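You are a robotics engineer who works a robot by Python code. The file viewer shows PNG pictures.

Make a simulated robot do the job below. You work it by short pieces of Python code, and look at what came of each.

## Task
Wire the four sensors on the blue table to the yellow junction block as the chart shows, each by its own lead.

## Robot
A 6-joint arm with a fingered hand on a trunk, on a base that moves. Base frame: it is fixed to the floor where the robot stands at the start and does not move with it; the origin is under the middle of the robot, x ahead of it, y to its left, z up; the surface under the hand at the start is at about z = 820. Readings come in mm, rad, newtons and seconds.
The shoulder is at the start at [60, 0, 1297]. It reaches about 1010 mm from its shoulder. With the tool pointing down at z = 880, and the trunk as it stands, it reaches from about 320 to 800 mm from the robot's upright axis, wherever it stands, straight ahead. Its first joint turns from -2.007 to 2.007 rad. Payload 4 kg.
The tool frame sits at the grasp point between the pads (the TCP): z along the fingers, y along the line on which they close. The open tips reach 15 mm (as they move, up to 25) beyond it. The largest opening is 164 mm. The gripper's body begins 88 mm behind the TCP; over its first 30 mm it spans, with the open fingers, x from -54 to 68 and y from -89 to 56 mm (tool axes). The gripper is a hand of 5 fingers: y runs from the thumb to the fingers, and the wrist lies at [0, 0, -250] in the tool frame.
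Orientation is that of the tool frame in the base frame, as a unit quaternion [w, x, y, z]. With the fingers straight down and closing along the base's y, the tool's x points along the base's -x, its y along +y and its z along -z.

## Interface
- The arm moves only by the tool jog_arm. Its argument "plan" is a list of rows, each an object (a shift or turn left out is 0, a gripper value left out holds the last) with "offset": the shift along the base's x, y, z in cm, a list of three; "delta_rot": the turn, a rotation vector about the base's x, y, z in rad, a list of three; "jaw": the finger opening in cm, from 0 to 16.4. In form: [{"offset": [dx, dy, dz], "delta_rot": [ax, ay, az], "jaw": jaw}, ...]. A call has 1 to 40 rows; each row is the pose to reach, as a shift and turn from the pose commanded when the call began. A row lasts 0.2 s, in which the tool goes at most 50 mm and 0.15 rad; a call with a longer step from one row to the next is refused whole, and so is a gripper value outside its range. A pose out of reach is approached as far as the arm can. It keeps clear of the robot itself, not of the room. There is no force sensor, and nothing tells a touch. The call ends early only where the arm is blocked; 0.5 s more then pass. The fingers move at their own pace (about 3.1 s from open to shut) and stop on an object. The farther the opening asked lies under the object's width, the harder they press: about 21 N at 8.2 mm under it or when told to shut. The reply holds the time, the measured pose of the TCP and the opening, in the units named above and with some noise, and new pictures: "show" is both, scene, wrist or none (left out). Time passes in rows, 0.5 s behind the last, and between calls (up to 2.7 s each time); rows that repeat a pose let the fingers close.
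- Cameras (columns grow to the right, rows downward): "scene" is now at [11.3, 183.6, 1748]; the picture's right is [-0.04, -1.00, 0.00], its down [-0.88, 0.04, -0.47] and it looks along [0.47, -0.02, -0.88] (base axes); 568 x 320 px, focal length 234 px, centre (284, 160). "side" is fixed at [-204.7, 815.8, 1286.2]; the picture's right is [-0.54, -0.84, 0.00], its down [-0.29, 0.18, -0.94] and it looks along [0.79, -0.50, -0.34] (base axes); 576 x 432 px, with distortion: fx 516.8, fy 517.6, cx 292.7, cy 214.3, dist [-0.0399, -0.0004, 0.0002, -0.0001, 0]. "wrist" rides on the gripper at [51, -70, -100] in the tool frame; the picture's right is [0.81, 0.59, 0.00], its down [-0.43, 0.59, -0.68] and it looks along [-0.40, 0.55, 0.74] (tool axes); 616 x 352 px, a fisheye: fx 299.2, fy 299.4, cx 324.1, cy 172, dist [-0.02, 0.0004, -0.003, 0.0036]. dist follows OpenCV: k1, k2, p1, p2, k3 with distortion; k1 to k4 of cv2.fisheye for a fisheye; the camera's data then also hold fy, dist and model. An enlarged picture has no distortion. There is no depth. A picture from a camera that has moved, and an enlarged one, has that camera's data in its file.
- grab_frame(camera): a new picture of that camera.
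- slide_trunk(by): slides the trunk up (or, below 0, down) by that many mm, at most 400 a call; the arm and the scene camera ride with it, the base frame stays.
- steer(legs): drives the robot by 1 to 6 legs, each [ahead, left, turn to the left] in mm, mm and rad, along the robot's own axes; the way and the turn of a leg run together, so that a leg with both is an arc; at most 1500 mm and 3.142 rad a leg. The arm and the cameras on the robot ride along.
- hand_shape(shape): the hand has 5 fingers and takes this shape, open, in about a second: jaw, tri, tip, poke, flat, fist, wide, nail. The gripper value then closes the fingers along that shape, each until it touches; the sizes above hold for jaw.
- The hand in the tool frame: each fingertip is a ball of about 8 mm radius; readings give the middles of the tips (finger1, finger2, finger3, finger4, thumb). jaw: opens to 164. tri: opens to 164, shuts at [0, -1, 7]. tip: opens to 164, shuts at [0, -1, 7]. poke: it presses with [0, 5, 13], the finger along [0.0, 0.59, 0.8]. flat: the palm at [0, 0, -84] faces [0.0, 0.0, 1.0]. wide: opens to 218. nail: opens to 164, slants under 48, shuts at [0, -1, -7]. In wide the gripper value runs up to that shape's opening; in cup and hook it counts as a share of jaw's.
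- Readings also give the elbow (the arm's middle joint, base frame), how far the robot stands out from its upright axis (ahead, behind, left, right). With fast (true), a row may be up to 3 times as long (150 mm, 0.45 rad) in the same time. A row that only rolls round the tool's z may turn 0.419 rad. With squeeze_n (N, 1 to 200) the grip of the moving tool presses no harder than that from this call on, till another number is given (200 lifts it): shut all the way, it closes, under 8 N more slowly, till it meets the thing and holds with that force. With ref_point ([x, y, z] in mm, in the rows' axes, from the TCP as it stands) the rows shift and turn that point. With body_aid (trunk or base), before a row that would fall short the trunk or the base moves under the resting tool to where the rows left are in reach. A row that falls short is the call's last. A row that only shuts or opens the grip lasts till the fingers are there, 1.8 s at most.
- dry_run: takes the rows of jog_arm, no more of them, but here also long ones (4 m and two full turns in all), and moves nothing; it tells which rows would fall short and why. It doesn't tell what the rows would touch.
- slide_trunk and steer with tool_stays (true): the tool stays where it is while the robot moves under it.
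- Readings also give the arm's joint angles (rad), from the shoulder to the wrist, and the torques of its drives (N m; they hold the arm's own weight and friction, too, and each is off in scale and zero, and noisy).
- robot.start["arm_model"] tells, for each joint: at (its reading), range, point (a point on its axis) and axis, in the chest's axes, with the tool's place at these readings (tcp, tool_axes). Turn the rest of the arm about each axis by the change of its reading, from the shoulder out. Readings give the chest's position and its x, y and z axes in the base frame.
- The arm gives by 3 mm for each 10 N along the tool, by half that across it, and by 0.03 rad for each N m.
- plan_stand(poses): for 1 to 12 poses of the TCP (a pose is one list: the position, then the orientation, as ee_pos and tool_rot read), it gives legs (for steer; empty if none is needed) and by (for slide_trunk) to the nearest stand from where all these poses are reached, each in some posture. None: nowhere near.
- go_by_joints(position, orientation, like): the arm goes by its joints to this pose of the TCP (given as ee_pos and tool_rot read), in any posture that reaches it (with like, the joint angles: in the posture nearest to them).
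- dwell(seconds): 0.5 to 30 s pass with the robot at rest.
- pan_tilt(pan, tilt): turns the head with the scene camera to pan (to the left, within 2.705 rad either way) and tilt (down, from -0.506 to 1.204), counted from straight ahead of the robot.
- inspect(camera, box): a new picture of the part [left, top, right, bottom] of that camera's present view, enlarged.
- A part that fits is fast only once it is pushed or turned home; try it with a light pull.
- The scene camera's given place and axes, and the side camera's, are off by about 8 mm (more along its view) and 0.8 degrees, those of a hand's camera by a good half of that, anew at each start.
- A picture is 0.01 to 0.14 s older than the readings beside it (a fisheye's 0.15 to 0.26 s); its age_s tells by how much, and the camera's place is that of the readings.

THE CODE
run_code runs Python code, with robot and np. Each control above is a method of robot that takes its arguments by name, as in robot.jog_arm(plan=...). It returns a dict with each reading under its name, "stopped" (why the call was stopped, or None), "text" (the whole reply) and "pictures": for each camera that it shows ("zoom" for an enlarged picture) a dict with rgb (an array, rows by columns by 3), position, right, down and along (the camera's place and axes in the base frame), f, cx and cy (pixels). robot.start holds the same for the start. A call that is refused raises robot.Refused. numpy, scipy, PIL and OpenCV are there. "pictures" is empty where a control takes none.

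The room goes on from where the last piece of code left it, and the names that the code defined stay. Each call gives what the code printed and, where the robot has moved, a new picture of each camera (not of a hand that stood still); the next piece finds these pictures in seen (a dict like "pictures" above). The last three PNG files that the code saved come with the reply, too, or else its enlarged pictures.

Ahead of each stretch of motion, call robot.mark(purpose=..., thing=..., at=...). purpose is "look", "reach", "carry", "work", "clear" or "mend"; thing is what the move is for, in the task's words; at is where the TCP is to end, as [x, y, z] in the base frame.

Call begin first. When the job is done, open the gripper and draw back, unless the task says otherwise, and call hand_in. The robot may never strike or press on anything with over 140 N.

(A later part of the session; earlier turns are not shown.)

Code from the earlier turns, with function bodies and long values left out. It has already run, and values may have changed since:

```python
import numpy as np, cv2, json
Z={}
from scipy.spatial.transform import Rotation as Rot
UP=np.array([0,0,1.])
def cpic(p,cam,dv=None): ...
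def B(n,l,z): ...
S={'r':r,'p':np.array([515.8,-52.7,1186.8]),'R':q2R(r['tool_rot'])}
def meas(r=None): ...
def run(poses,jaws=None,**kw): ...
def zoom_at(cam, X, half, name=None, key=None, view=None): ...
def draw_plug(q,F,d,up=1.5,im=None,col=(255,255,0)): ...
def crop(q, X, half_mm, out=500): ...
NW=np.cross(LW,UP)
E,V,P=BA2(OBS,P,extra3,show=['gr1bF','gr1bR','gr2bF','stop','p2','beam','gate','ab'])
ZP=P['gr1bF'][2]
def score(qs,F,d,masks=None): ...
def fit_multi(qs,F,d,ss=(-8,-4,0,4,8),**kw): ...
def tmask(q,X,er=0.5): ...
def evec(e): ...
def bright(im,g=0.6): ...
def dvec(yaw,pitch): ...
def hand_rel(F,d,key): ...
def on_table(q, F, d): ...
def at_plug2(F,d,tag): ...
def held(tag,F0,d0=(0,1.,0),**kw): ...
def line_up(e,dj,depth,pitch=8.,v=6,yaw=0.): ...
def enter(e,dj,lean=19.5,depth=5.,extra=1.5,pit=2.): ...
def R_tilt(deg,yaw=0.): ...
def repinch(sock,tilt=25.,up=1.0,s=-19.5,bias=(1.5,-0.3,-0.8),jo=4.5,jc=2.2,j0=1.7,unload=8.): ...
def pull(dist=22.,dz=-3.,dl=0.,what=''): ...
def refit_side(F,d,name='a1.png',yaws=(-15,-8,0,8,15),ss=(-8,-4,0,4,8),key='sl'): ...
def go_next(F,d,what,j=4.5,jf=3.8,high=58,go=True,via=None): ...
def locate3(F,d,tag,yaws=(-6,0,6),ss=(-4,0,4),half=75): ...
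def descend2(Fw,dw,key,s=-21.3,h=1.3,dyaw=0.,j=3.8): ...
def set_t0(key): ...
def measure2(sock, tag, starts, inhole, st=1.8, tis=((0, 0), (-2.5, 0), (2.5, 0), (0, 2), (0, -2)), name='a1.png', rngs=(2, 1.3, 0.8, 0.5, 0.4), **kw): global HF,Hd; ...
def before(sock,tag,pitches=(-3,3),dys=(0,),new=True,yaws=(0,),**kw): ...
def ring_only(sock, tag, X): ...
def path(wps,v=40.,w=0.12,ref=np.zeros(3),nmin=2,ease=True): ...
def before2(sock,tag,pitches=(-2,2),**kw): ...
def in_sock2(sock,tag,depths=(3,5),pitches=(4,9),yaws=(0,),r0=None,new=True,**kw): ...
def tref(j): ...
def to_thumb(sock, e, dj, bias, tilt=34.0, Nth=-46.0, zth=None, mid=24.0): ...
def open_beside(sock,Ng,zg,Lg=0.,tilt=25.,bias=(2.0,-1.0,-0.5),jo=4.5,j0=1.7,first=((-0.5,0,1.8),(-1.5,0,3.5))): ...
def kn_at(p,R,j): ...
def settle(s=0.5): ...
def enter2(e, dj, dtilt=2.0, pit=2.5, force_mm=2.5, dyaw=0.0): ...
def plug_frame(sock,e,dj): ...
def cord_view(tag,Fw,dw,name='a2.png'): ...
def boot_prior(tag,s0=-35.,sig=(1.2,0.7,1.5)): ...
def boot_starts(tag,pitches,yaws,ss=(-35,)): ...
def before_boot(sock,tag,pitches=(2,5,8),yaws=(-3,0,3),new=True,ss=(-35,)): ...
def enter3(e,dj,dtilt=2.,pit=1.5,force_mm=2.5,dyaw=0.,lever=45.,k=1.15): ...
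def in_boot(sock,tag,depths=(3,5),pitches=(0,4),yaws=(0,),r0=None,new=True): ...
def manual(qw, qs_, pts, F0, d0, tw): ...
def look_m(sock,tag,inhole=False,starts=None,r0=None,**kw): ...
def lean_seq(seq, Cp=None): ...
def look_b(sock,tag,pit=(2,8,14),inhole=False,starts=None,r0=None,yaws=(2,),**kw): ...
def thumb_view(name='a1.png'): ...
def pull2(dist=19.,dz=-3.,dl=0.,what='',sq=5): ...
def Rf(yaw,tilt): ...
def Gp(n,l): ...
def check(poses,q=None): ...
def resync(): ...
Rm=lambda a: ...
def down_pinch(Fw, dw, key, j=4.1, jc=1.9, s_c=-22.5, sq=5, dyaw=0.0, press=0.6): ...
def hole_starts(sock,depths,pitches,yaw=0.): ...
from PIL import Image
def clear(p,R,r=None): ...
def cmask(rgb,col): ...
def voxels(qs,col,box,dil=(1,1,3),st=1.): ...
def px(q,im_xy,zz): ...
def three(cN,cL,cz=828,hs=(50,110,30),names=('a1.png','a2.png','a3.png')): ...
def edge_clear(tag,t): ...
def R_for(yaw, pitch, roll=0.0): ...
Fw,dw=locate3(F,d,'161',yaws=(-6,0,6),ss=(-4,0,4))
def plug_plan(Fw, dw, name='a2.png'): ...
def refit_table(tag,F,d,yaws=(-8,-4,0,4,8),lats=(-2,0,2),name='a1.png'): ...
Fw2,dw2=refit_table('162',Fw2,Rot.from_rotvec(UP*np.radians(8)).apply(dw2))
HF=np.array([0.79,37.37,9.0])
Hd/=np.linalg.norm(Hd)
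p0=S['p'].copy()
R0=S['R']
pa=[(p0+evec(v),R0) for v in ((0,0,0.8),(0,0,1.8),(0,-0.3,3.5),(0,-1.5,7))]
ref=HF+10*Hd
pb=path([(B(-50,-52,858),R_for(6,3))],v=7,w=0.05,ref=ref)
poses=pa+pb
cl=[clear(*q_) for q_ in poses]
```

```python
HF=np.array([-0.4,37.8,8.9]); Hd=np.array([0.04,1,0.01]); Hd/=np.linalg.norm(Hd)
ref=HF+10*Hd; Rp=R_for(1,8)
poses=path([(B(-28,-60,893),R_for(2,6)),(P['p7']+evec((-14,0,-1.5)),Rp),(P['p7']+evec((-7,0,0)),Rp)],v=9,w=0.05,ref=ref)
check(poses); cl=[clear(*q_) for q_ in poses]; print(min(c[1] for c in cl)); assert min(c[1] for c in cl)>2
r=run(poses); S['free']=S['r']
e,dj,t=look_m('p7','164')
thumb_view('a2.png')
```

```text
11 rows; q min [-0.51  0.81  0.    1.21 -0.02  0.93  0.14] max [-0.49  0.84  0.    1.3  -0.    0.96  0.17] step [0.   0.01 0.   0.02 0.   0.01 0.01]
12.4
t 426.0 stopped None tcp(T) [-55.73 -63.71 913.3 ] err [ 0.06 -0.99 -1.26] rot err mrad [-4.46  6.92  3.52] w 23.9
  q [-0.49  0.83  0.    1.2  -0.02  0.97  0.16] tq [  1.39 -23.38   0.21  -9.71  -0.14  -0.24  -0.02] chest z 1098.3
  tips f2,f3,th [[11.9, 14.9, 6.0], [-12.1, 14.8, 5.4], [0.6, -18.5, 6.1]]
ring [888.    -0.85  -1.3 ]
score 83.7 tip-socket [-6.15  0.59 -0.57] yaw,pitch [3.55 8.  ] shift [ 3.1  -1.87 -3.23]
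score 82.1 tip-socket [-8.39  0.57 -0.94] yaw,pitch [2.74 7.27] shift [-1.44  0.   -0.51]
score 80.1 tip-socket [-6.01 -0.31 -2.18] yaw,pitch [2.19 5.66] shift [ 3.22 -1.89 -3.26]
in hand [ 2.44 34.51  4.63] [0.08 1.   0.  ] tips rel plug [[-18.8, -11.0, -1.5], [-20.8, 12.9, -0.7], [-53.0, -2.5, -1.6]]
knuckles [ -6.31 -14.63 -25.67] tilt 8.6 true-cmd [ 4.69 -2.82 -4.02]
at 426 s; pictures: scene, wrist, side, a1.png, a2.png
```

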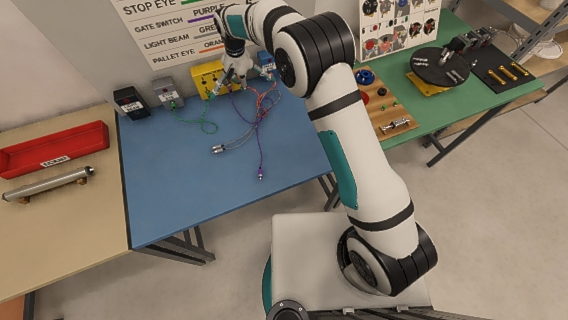

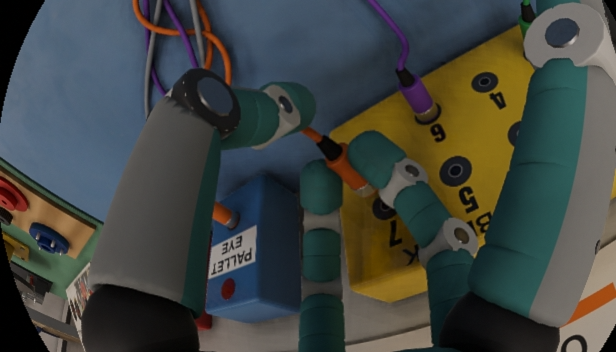

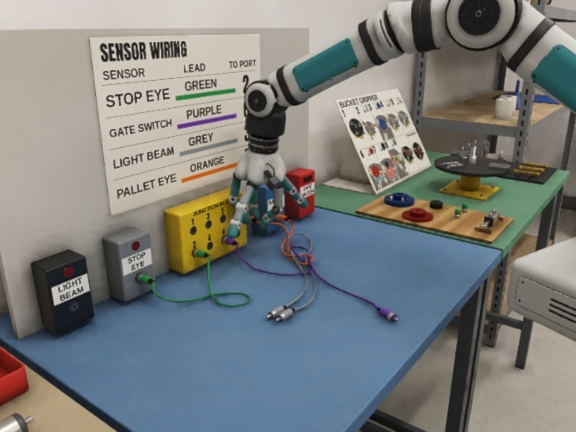

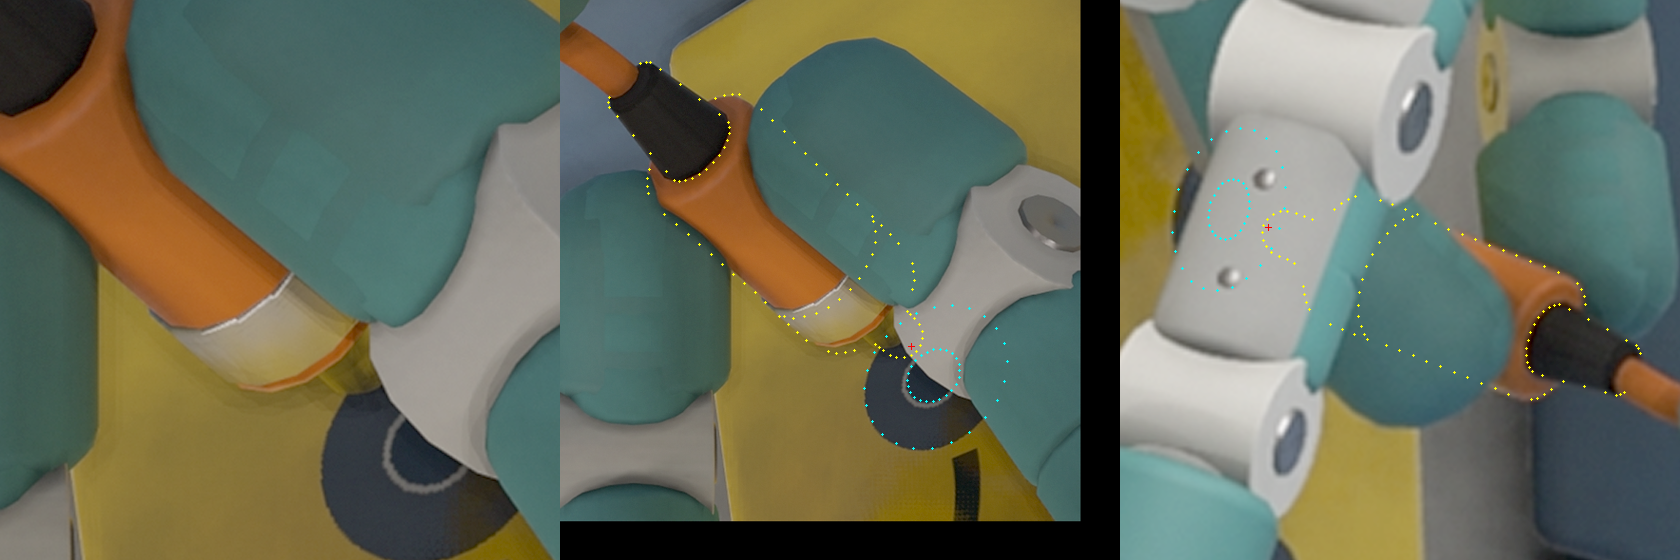

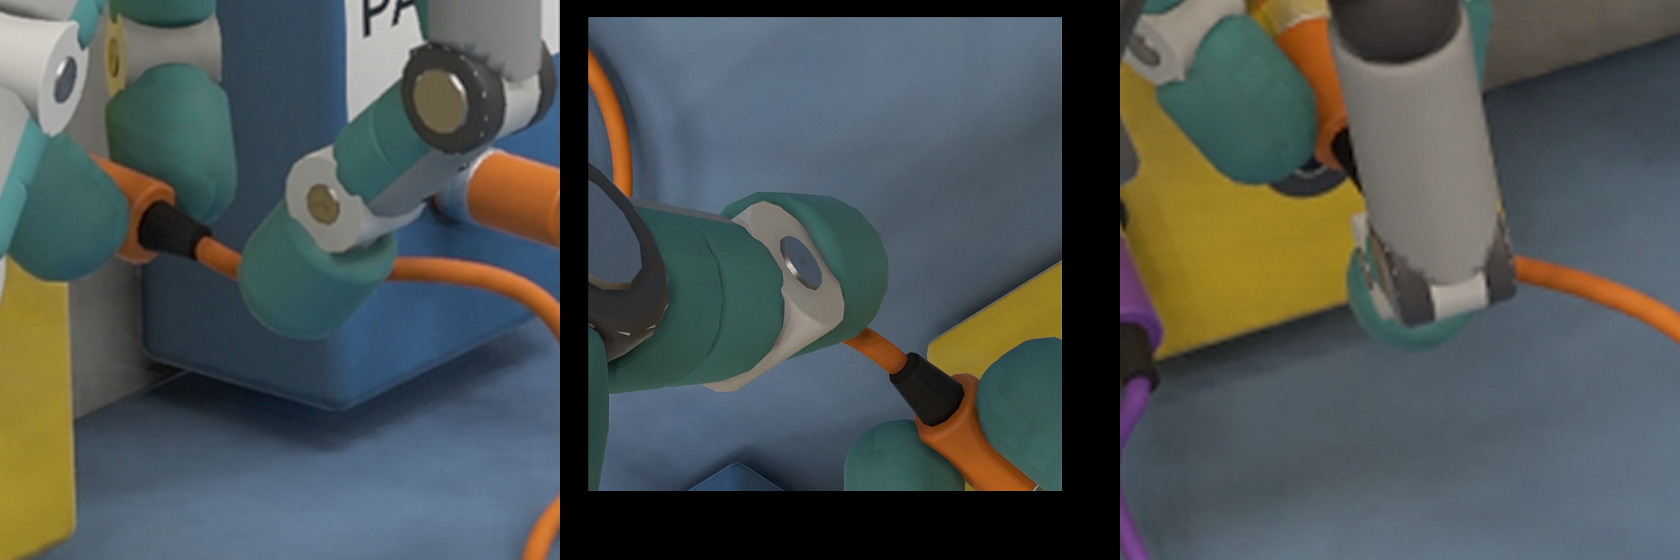

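```python
st_=[(P['p7']+evec((n,0.3,z_))-10*dvec(2.5,pt),dvec(2.5,pt)) for n in (-8.4,-7) for z_ in (-1,0.3) for pt in (7.5,)]
e,dj,t=measure2('p7','164',st_,False,st=1.1,tis=((0,0),(-1.3,-0.85)),rngs=(1.4,1,.7,.5,.4))
```

```text
score 80.4 tip-socket [-8.59  0.64 -0.81] yaw,pitch [2.81 7.54] shift [-1.94  0.21 -0.21]
score 74.1 tip-socket [-6.2   0.54 -0.71] yaw,pitch [3.41 7.76] shift [ 2.91 -1.76 -3.09]
score 70.8 tip-socket [-6.13  0.24 -1.25] yaw,pitch [2.94 6.95] shift [ 2.87 -1.74 -3.04]
in hand [ 0.58 36.65  8.16] [0.07 1.   0.01] tips rel plug [[-20.9, -12.8, 1.9], [-22.7, 11.1, 2.6], [-55.0, -3.8, 1.5]]
knuckles [-11.34 -19.67 -30.7 ] tilt 8.6 true-cmd [-0.34 -0.75 -0.99]
at 426 s; pictures: a1.png
```

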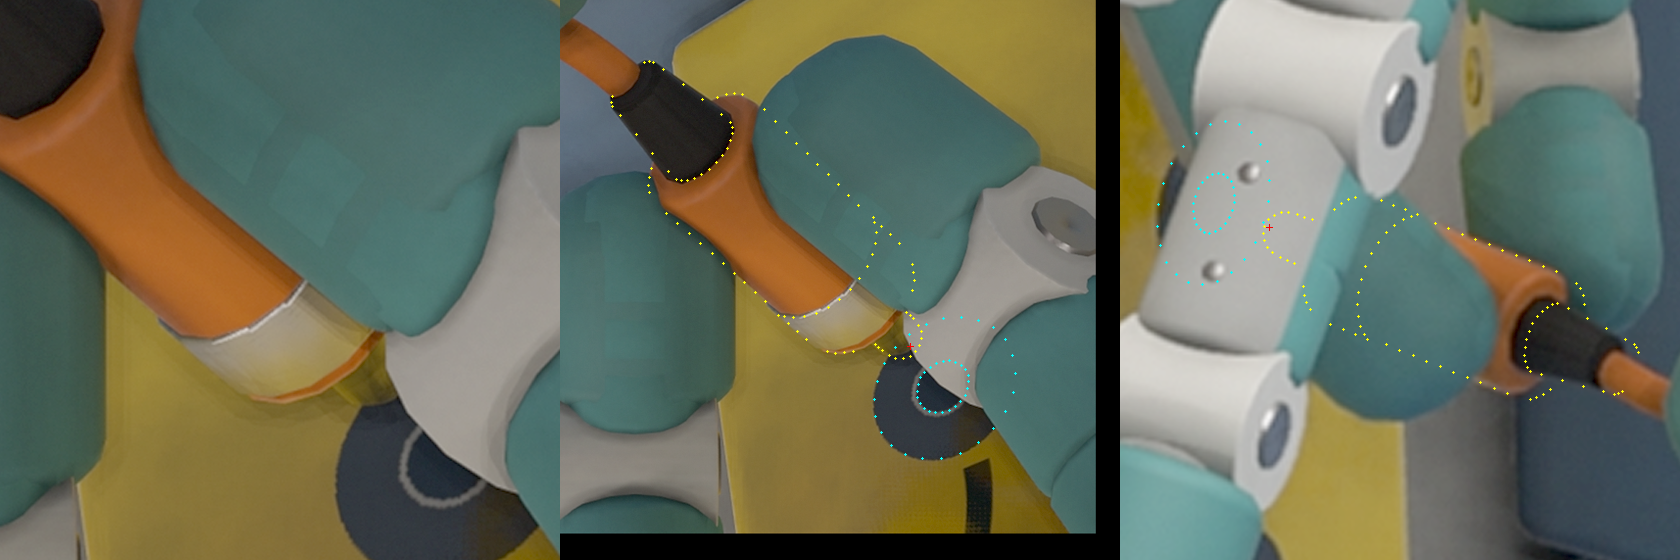

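```python
settle(); S['free']=S['r']
e,dj,t=look_m('p7','165',st=1.3)
```

```text
t 426.5 stopped None tcp(T) [-56.14 -63.66 913.1 ] err [-0.35 -0.94 -1.46] rot err mrad [-4.46  6.92  3.52] w 23.3
  q [-0.49  0.83  0.    1.2  -0.02  0.97  0.16] tq [  1.47 -23.19  -0.52  -9.68  -0.05  -0.31  -0.02] chest z 1098.3
  tips f2,f3,th [[12.0, 15.1, 7.0], [-11.8, 15.7, 6.9], [0.6, -18.5, 6.1]]
ring [916.25   0.8    0.2 ]
score 99.7 tip-socket [-6.01  0.8  -1.03] yaw,pitch [2.94 7.78] shift [0.52 0.28 0.06]
in hand [ 0.61 37.13  8.56] [0.07 1.   0.01] tips rel plug [[-21.2, -12.9, 1.3], [-22.3, 10.8, 1.6], [-55.5, -4.0, 2.1]]
knuckles [-10.03 -17.86 -28.2 ] tilt 8.6 true-cmd [ 1.71 -0.62 -0.92]
at 427 s; pictures: scene, wrist, side, a1.png
```

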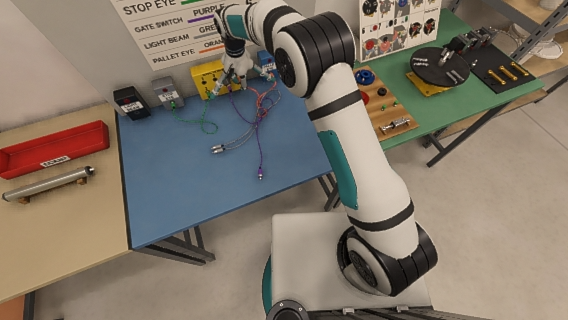

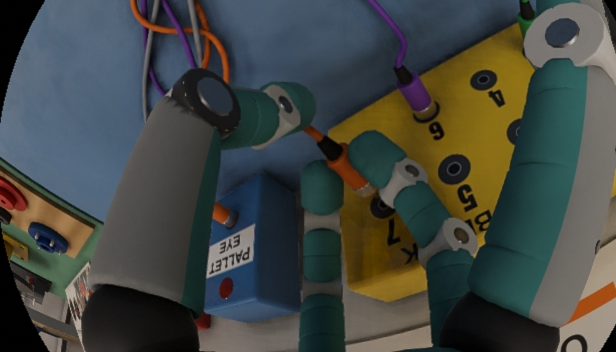

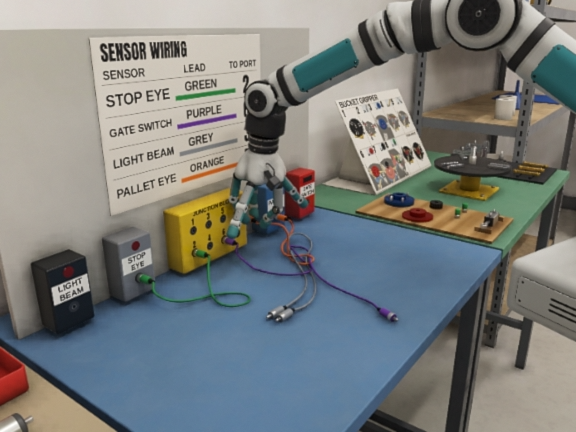

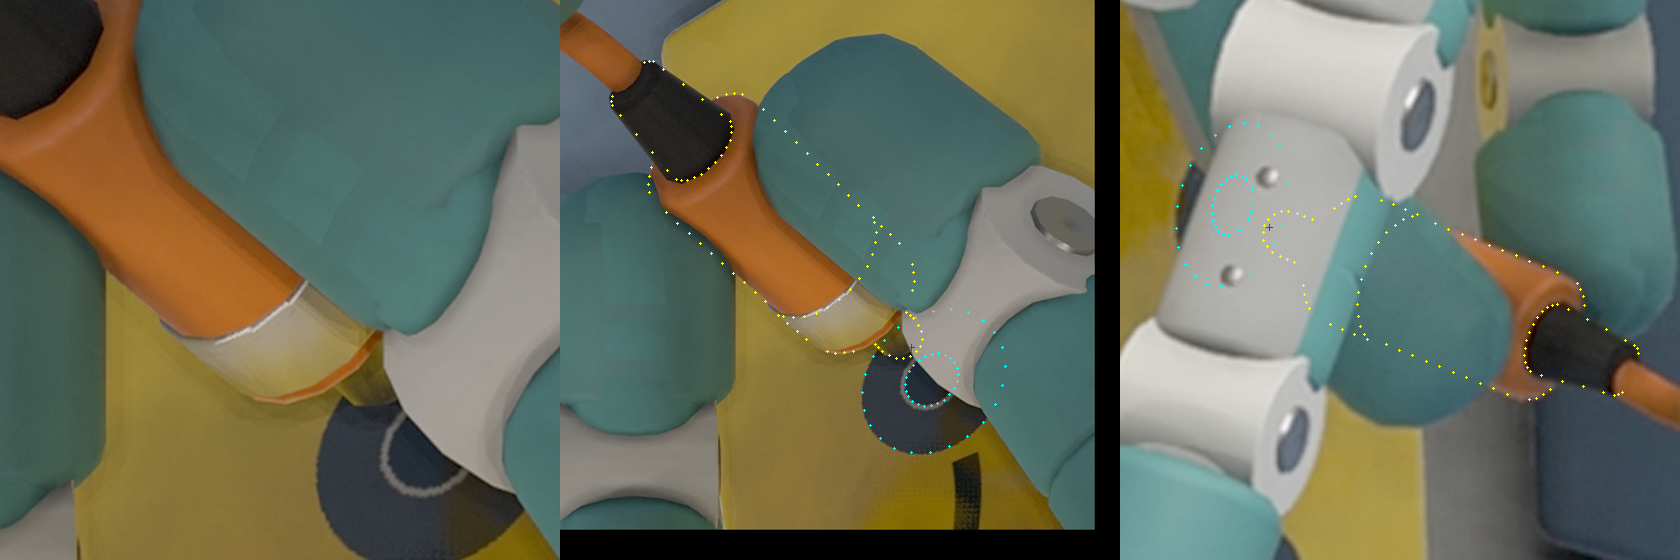

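```python
r=line_up(e,dj,-1.8,pitch=8.3,v=3,yaw=2.)
settle(); S['free']=S['r']
e,dj,t=look_m('p7','166',st=1.3); print(edge_clear('166',t))
```

```text
knuckles [ -7.8  -15.22 -25.52]
t 427.6 stopped None tcp(T) [-51.12 -63.96 915.1 ] err [ 0.47 -1.23 -0.05] rot err mrad [-5.42  3.22 -0.37] w 23.2
  q [-0.49  0.83  0.    1.19 -0.03  0.96  0.18] tq [  1.71 -23.94   0.4  -10.53  -0.07  -0.36  -0.06] chest z 1098.3
  tips f2,f3,th [[11.2, 16.2, 7.0], [-11.8, 15.7, 6.9], [0.6, -18.5, 6.1]]
t 428.2 stopped None tcp(T) [-51.37 -63.76 915.1 ] err [ 0.22 -1.03 -0.05] rot err mrad [-5.51  3.09  1.25] w 23.8
  q [-0.49  0.83  0.    1.19 -0.03  0.96  0.18] tq [  1.36 -23.13   0.14  -9.63  -0.1   -0.3    0.03] chest z 1098.3
  tips f2,f3,th [[11.2, 16.2, 7.0], [-11.8, 15.7, 6.9], [0.6, -18.5, 6.1]]
ring [673.87   0.05   0.05]
score 93.8 tip-socket [-1.57 -0.06  1.01] yaw,pitch [1.62 8.8 ] shift [-0.38 -0.03  0.61]
in hand [ 0.28 37.68  8.99] [ 0.07  1.   -0.  ] tips rel plug [[-20.7, -12.3, 1.9], [-22.7, 10.6, 2.2], [-56.0, -4.0, 2.9]]
knuckles [ -5.55 -12.87 -23.16] tilt 9.1 true-cmd [ 1.35 -0.23  0.27]
('block', np.float64(7.1))
at 428 s; pictures: scene, wrist, side, a1.png
```

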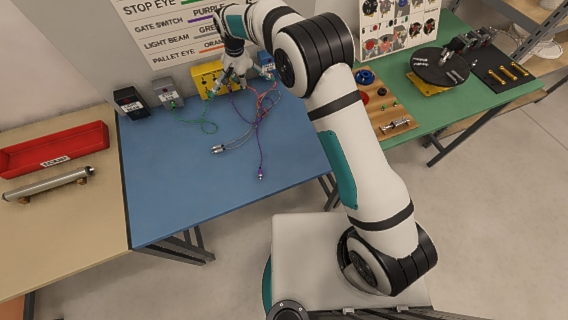

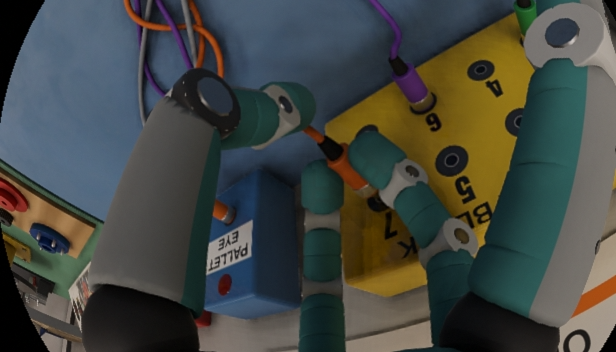

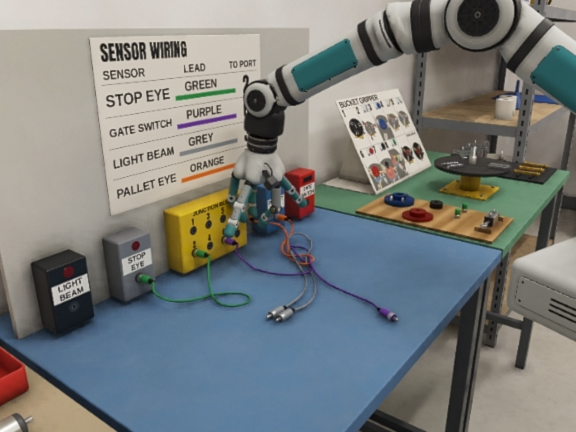

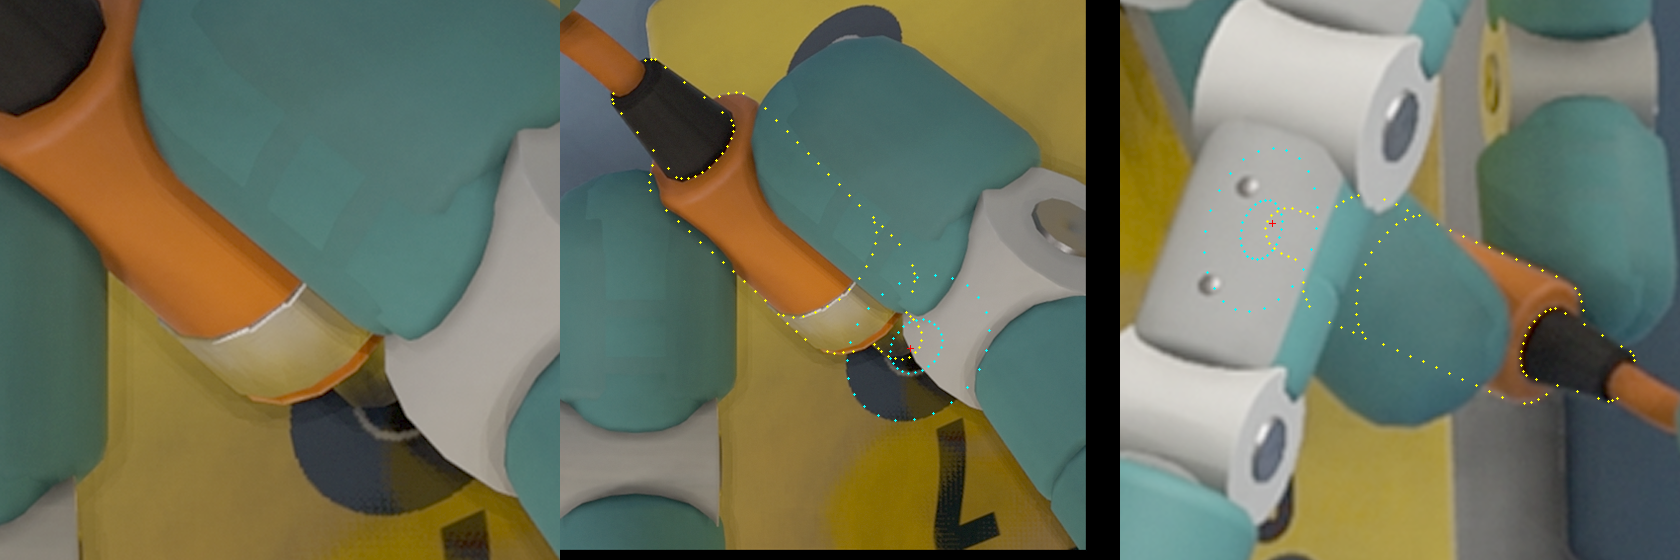

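```python
poses=lean_seq([(0.7,0,-1.2,0,0),(2.0,0,-1.1,0,0),(3.2,0,-0.9,0.1,0),(3.7,0,0.3,0.7,0),(3.9,0.2,1.8,1.6,0),(4.1,0.4,3.0,2.4,0),(4.2,0.5,3.5,2.8,0)],Cp=HF-22*Hd)
robot.mark(purpose='work',thing='enter orange plug into port 7',at=poses[-1][0].tolist())
r=run(poses); settle()
e,dj,t=look_m('p7','167',True,hole_starts('p7',(1.5,3),(0,3,6,9),yaw=1),r0=S['free'],slat=0.4,st=1.3); print(edge_clear('167',t))
```

```text
7 rows; q min [-0.5   0.81  0.    1.18 -0.04  0.89  0.18] max [-0.49  0.85  0.    1.24 -0.03  0.96  0.19] step [0.   0.01 0.   0.02 0.   0.02 0.  ]
knuckle change [np.float64(0.7), np.float64(2.0), np.float64(3.1), np.float64(3.1), np.float64(2.4), np.float64(1.9), np.float64(1.6)]
t 430.1 stopped None tcp(T) [-48.69 -61.78 917.3 ] err [-1.01  0.45 -0.52] rot err mrad [-5.46  4.13  0.49] w 22.9
  q [-0.5   0.81  0.    1.24 -0.04  0.9   0.19] tq [  1.79 -24.05   0.26 -11.16   0.04  -0.89  -0.12] chest z 1098.3
  tips f2,f3,th [[11.2, 13.4, 5.1], [-11.1, 14.5, 5.9], [0.6, -18.5, 6.1]]
t 430.6 stopped None tcp(T) [-48.73 -61.88 917.3 ] err [-1.04  0.36 -0.52] rot err mrad [-6.09  7.01  1.71] w 22.9
  q [-0.5   0.81  0.    1.24 -0.04  0.9   0.19] tq [  1.45 -23.23   0.17 -11.27  -0.16  -0.83   0.04] chest z 1098.3
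  tips f2,f3,th [[11.2, 13.4, 5.1], [-11.1, 14.5, 5.9], [0.6, -18.5, 6.1]]
ring [634.79   0.5    0.2 ]
score 81.7 tip-socket [1.78 0.25 0.46] yaw,pitch [1.4  8.36] shift [0.37 0.12 0.45]
score 56.6 tip-socket [ 1.23  0.13 -0.51] yaw,pitch [-0.77  2.11] shift [-0.21  0.39  0.81]
score 54.0 tip-socket [ 3.79 -0.79 -1.6 ] yaw,pitch [-0.14  5.13] shift [-1.79  1.1   1.81]
in hand [ 0.23 36.28 13.03] [0.06 1.   0.05] tips rel plug [[-22.5, -12.4, 6.7], [-22.8, 9.9, 6.0], [-54.9, -3.8, 4.1]]
knuckles [ -4.1  -11.49 -21.88] tilt 11.9 true-cmd [ 1.26 -0.35 -0.38]
force [2.19 0.1  0.72]
('block', np.float64(6.4))
at 431 s; pictures: scene, wrist, side, a1.png
```

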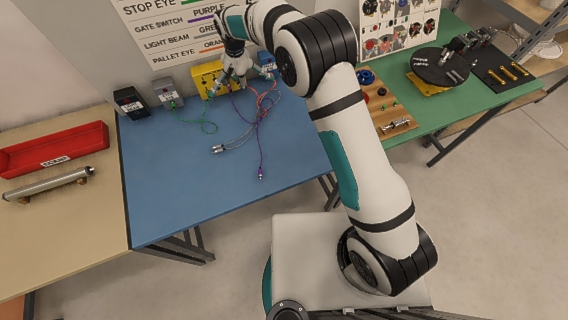

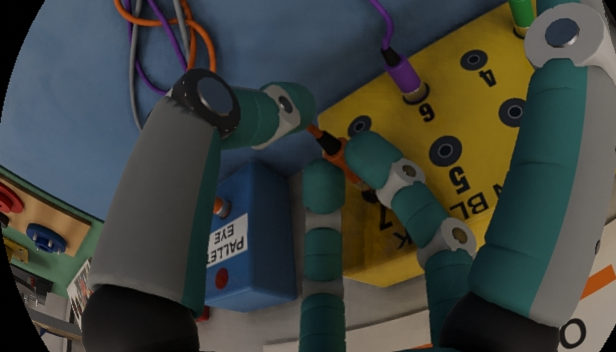

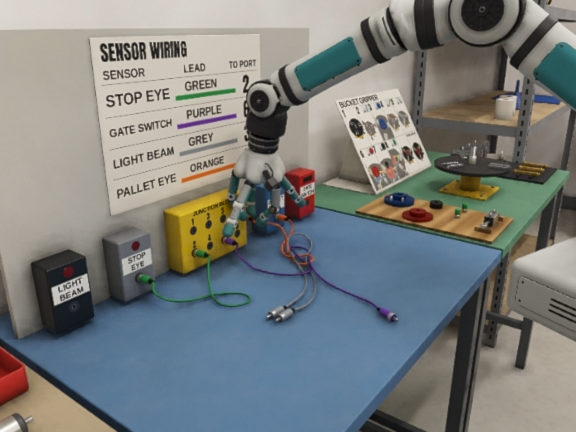

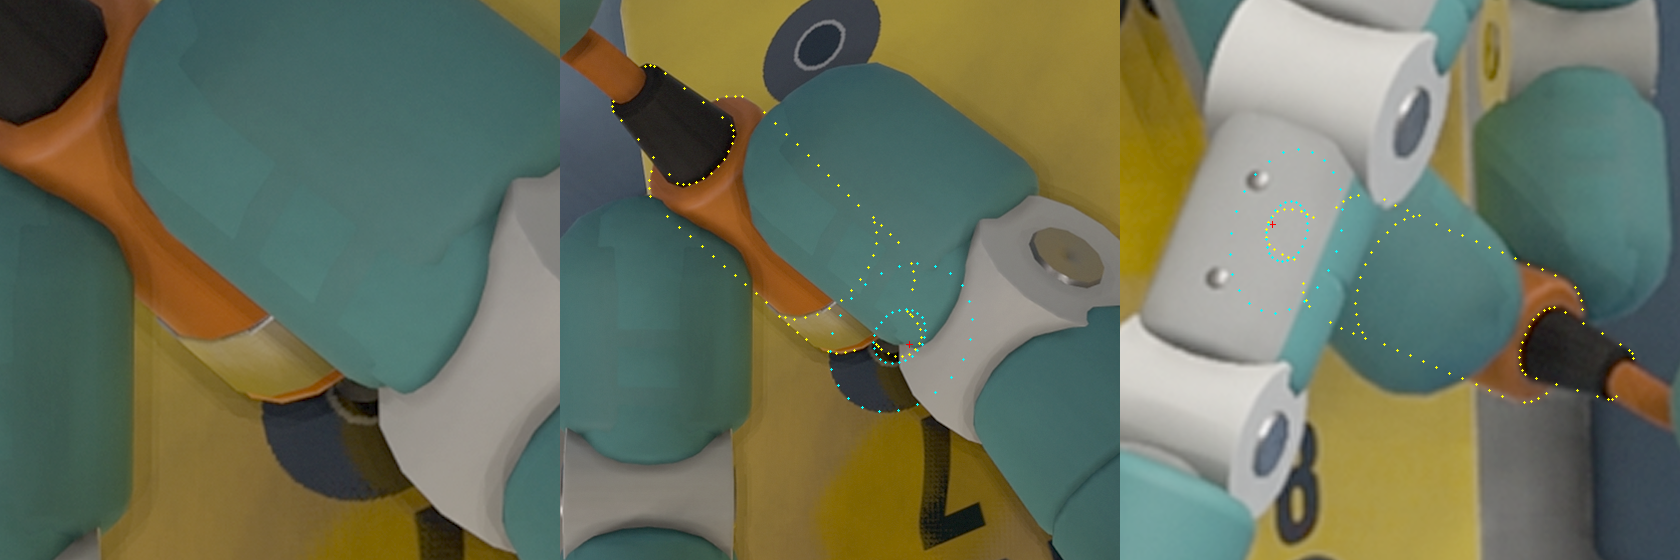

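```python
tipH=HF+10*Hd
pa=lean_seq([(0,0,0,0,0),(-0.4,0,0,-1.0,0),(-1.2,0,0,-2.5,0),(-2.2,0,0,-4.0,0),(-3.5,0,0,-5.0,0),(-6,0,-0.5,-6,0),(-11,0,-3,-6.5,0)],Cp=tipH)
Sp,SR=S['p'].copy(),S['R'].copy(); S['p'],S['R']=pa[-1]; prr=np.array([0.,13.5,5.8])
pb=path([(B(-64,-66,878),R_tilt(4,0)),(B(-84,-62,843),R_tilt(2,4)),(B(-87,-61,836),R_tilt(1.5,5))],v=14,w=0.08,ref=prr)
S['p'],S['R']=Sp,SR
poses=pa+pb; check(poses); cl=[clear(*q_) for q_ in poses]; print([c[1] for c in cl]); assert min(c[1] for c in cl)>2
robot.mark(purpose='mend',thing='orange plug that slid in the pinch: reseat it on the table',at=poses[-1][0].tolist())
r=run(poses,[1.9]+[None]*(len(poses)-1),squeeze_n=4); settle()
qs3=three(-85,-61,830,hs=(40,90,26),names=('a1.png','a2.png',None))
```

```text
7 rows; q min [-0.5   0.81  0.    1.12 -0.04  0.89  0.18] max [-0.49  0.87  0.    1.24 -0.01  1.06  0.19] step [0.   0.02 0.   0.03 0.01 0.04 0.  ]
knuckle change [np.float64(0.0), np.float64(0.5), np.float64(1.0), np.float64(1.4), np.float64(1.0), np.float64(-0.6), np.float64(-5.2)]
17 rows; q min [-0.5   0.81  0.    1.12 -0.04  0.89  0.05] max [-0.49  0.89  0.    1.29 -0.    1.06  0.19] step [0.   0.02 0.   0.03 0.01 0.04 0.02]
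[np.float64(8.2), np.float64(7.9), np.float64(7.7), np.float64(7.7), np.float64(8.2), np.float64(9.7), np.float64(13.5), np.float64(14.4), np.float64(18.2), np.float64(23.4), np.float64(22.2), np.float64(16.0), np.float64(13.0), np.float64(11.2), np.float64(9.9), np.float64(9.0), np.float64(8.9)]
t 434.3 stopped None tcp(T) [-99.9  -62.52 842.1 ] err [ 0.7  -0.33  0.66] rot err mrad [-4.7   0.41  4.34] w 22.0
  q [-0.5   0.88  0.    1.3  -0.    0.94  0.04] tq [  1.85 -22.04   0.02  -8.69   0.09  -0.03  -0.01] chest z 1098.4
  tips f2,f3,th [[10.9, 11.7, 6.7], [-11.3, 11.9, 4.6], [0.2, -15.6, 4.9]]
t 434.9 stopped None tcp(T) [-99.81 -62.55 842.1 ] err [ 0.79 -0.36  0.66] rot err mrad [-1.95  1.04  4.37] w 22.0
  q [-0.5   0.88  0.    1.3  -0.    0.94  0.04] tq [  1.59 -21.84   0.27  -8.56  -0.08   0.06   0.02] chest z 1098.3
  tips f2,f3,th [[10.9, 11.7, 6.7], [-11.3, 11.9, 4.6], [0.2, -15.6, 4.9]]
at 435 s; pictures: scene, wrist, side, a1.png, a2.png
```

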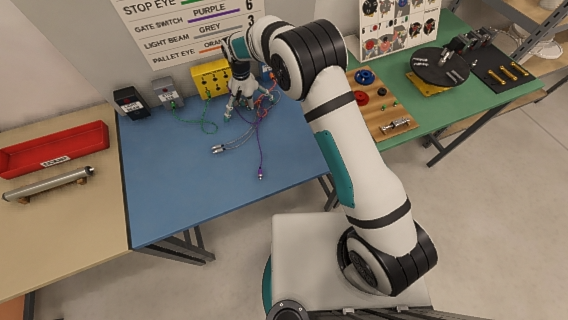

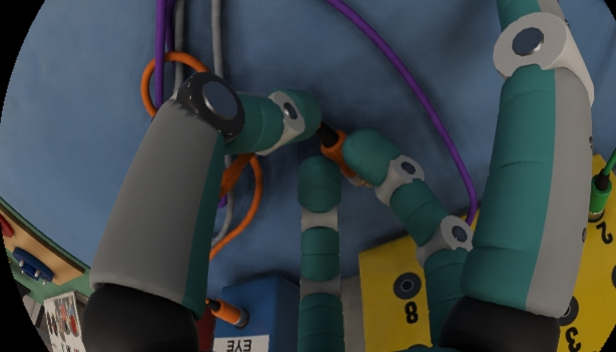

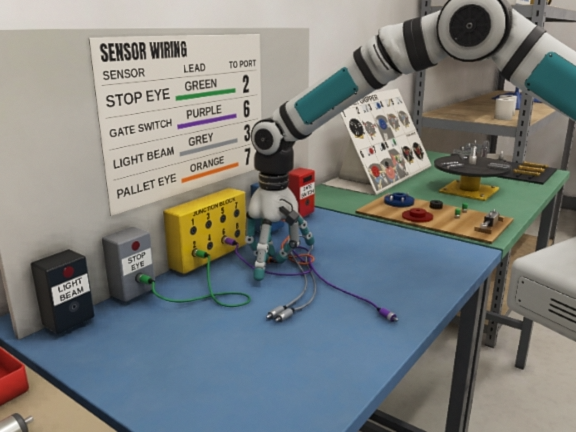

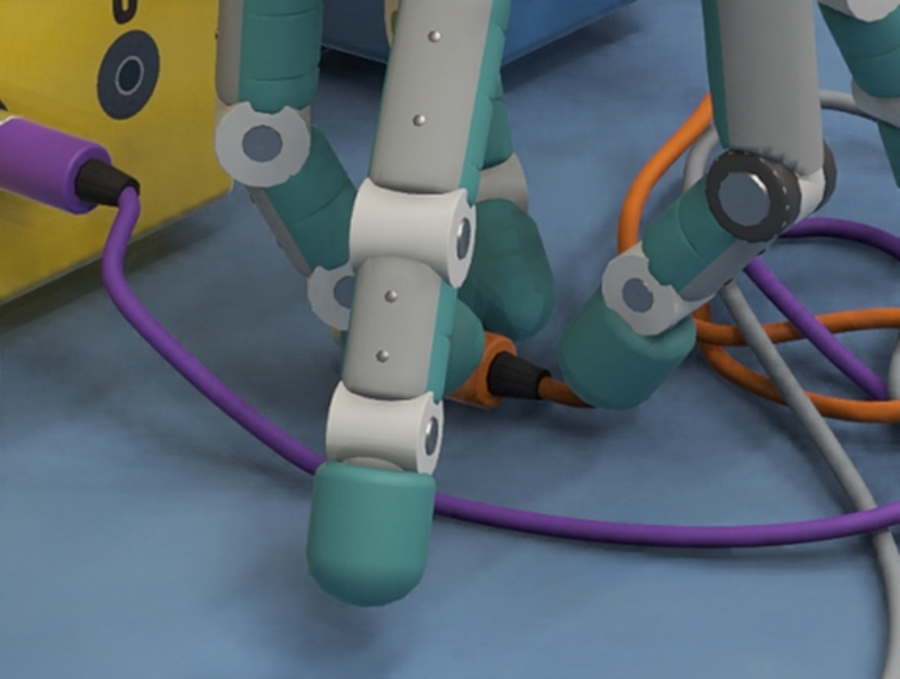

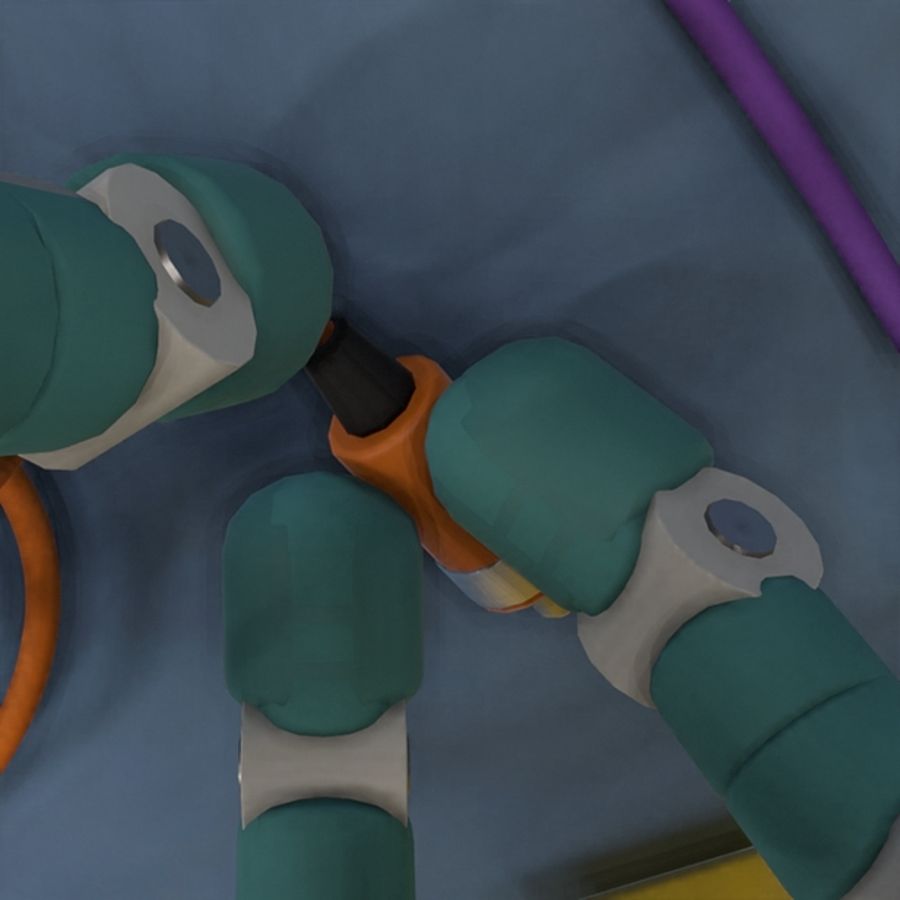

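```python
j=3.7; p0=S['p'].copy(); R0=S['R']
poses=[(p0+evec((0,0,-0.7)),R0),(p0+evec((-1,0,-0.5)),R0),(p0+evec((-3,0,1.5)),R_tilt(1,3)),(p0+evec((-4,0,3)),R_tilt(0.5,2))]
r=run(poses,[j,None,None,None],squeeze_n=8); settle()
p,R=meas(); Fg=B(-66,-59,ZP); dg=dvec(8,0)
Fw,dw=locate3(Fg,dg,'168',yaws=(-10,-5,0,5,10),ss=(-6,-3,0,3,6))
plug_plan(Fw,dw)
```

```text
t 436.7 stopped None tcp(T) [-104.24  -61.83  843.5 ] err [ 0.36  0.36 -0.94] rot err mrad [ 2.72 -0.82  2.91] w 36.2
  q [-0.5   0.87  0.    1.3   0.    0.95  0.09] tq [  1.   -23.1   -0.28  -9.13  -0.16  -0.17  -0.08] chest z 1098.3
  tips f2,f3,th [[15.4, 22.0, 7.3], [-15.1, 21.5, 6.2], [-0.7, -26.0, 6.9]]
t 437.3 stopped None tcp(T) [-104.37  -61.89  843.2 ] err [ 0.23  0.3  -1.24] rot err mrad [ 2.72 -0.82  2.91] w 36.2
  q [-0.5   0.87  0.    1.3   0.    0.95  0.09] tq [  1.79 -22.62   0.15  -9.45  -0.05  -0.06  -0.08] chest z 1098.3
  tips f2,f3,th [[15.4, 22.0, 7.3], [-15.1, 21.5, 6.2], [-0.7, -26.0, 6.9]]
score 52 free dz 0.2
wrist [-59.02 -55.98 827.47] [4.8 0. ] rel guess [ 7.33 -2.02  0.  ] picture-command [ 1.19  0.47 -0.9 ] picture-reading [0.96 0.17 0.35]
at 437 s; pictures: scene, wrist, side, a1.png, a2.png
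```

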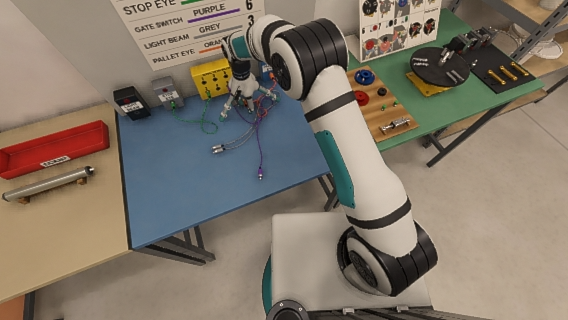

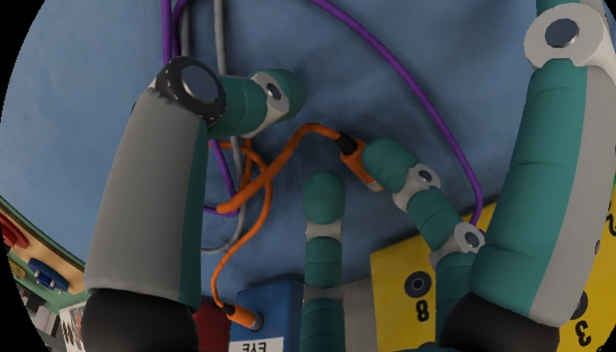

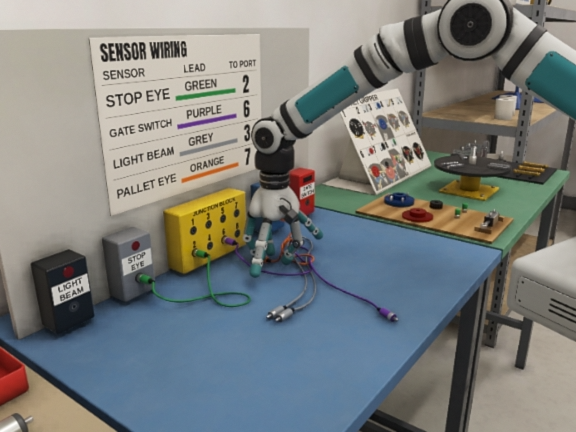

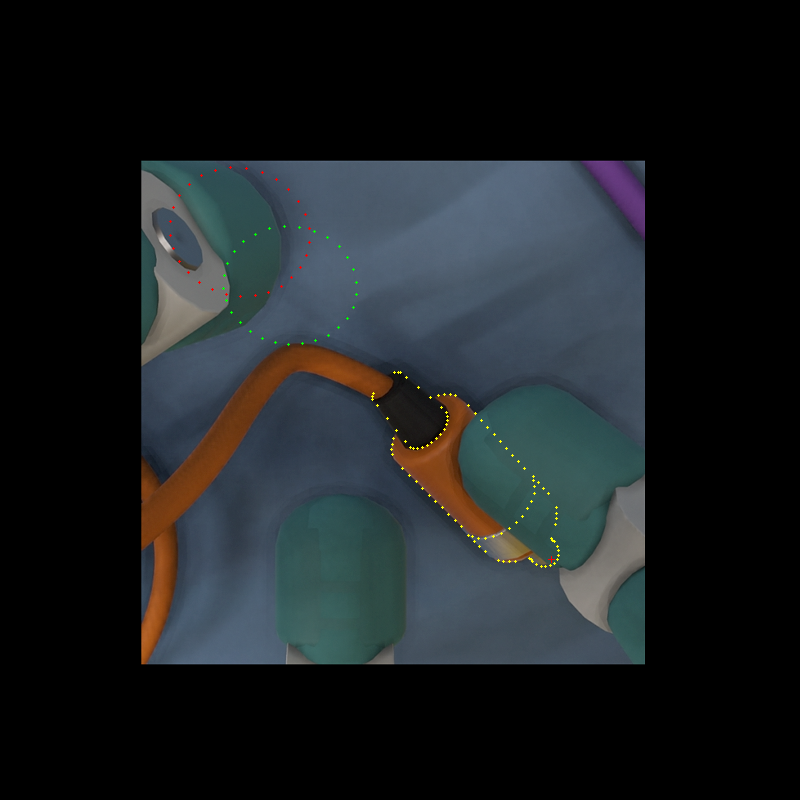

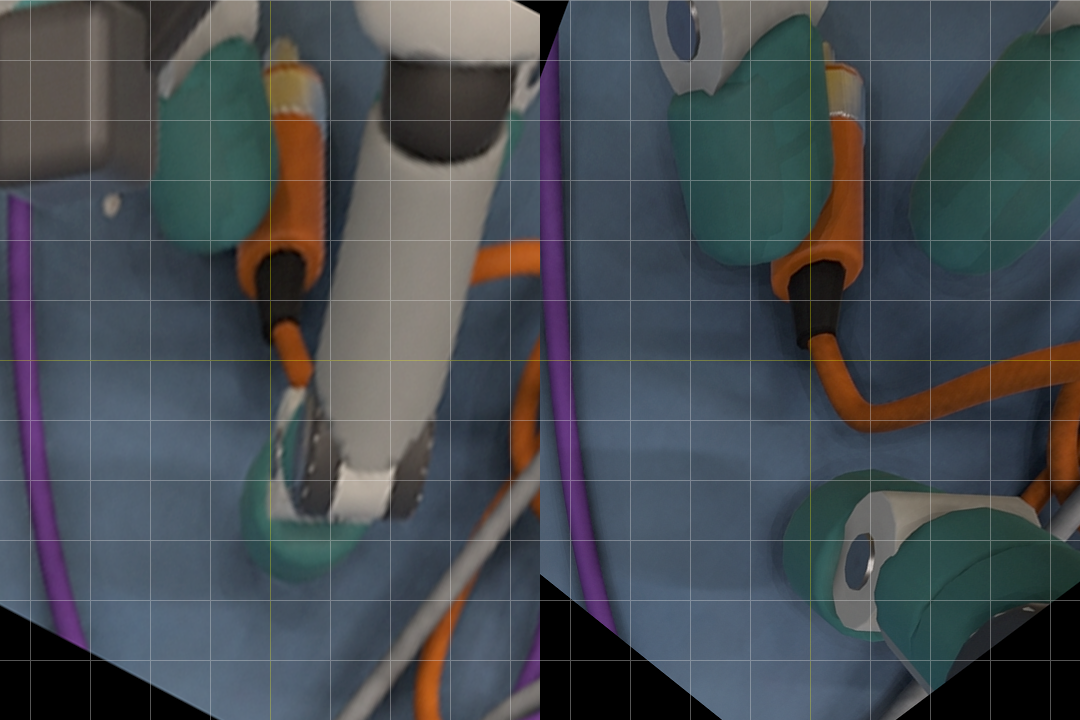

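```python
robot.mark(purpose='reach',thing='orange plug for port 7',at=(Fw-38*dw+7*UP).tolist())
r=down_pinch(Fw,dw,'w168',j=3.7,jc=1.9,s_c=-23.0,sq=6,dyaw=-1.)
settle(1.0)
zoom_at('wrist',Fw-18*dw,60,None,'w169','w169'); S['r169']=S['r']
Fw2,dw2=refit_table('169',Fw-3*dw,dw,yaws=(-6,-2,2))
thumb_view('a2.png')
```

```text
move [ 1.27 -2.83 -8.39]
7 rows; q min [-0.5   0.89  0.    1.29 -0.    0.95  0.11] max [-0.5   0.9   0.    1.29 -0.    0.96  0.12] step [0.   0.01 0.   0.   0.   0.   0.01]
t 443.6 stopped None tcp(T) [-104.49  -58.84  835.4 ] err [-0.91  0.05 -0.66] rot err mrad [-6.1   0.34  7.57] w 25.1
  q [-0.5   0.89  0.    1.29 -0.    0.95  0.12] tq [  1.55 -22.54   0.05  -8.59   0.15  -0.1   -0.07] chest z 1098.3
  tips f2,f3,th [[13.8, 13.4, 5.3], [-13.1, 14.6, 5.4], [-0.2, -14.5, 4.1]]
t 444.6 stopped None tcp(T) [-104.49  -58.84  835.4 ] err [-0.91  0.05 -0.66] rot err mrad [-6.1   0.34  7.57] w 25.1
  q [-0.5   0.89  0.    1.29 -0.    0.95  0.12] tq [  1.06 -22.36   0.03  -9.15   0.17  -0.1   -0.03] chest z 1098.3
  tips f2,f3,th [[13.8, 13.4, 5.3], [-13.1, 14.6, 5.4], [-0.2, -14.5, 4.1]]
score 28 free dz 0.9
tips rel plug (s,right,up) [[-24.9, -16.0, 3.4], [-26.9, 10.8, 3.4], [-54.2, -5.4, 4.5]] in hand [ 0.84 39.98  8.97] [0.12 0.99 0.01]
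at 445 s; pictures: scene, wrist, side, a1.png, a2.png
```

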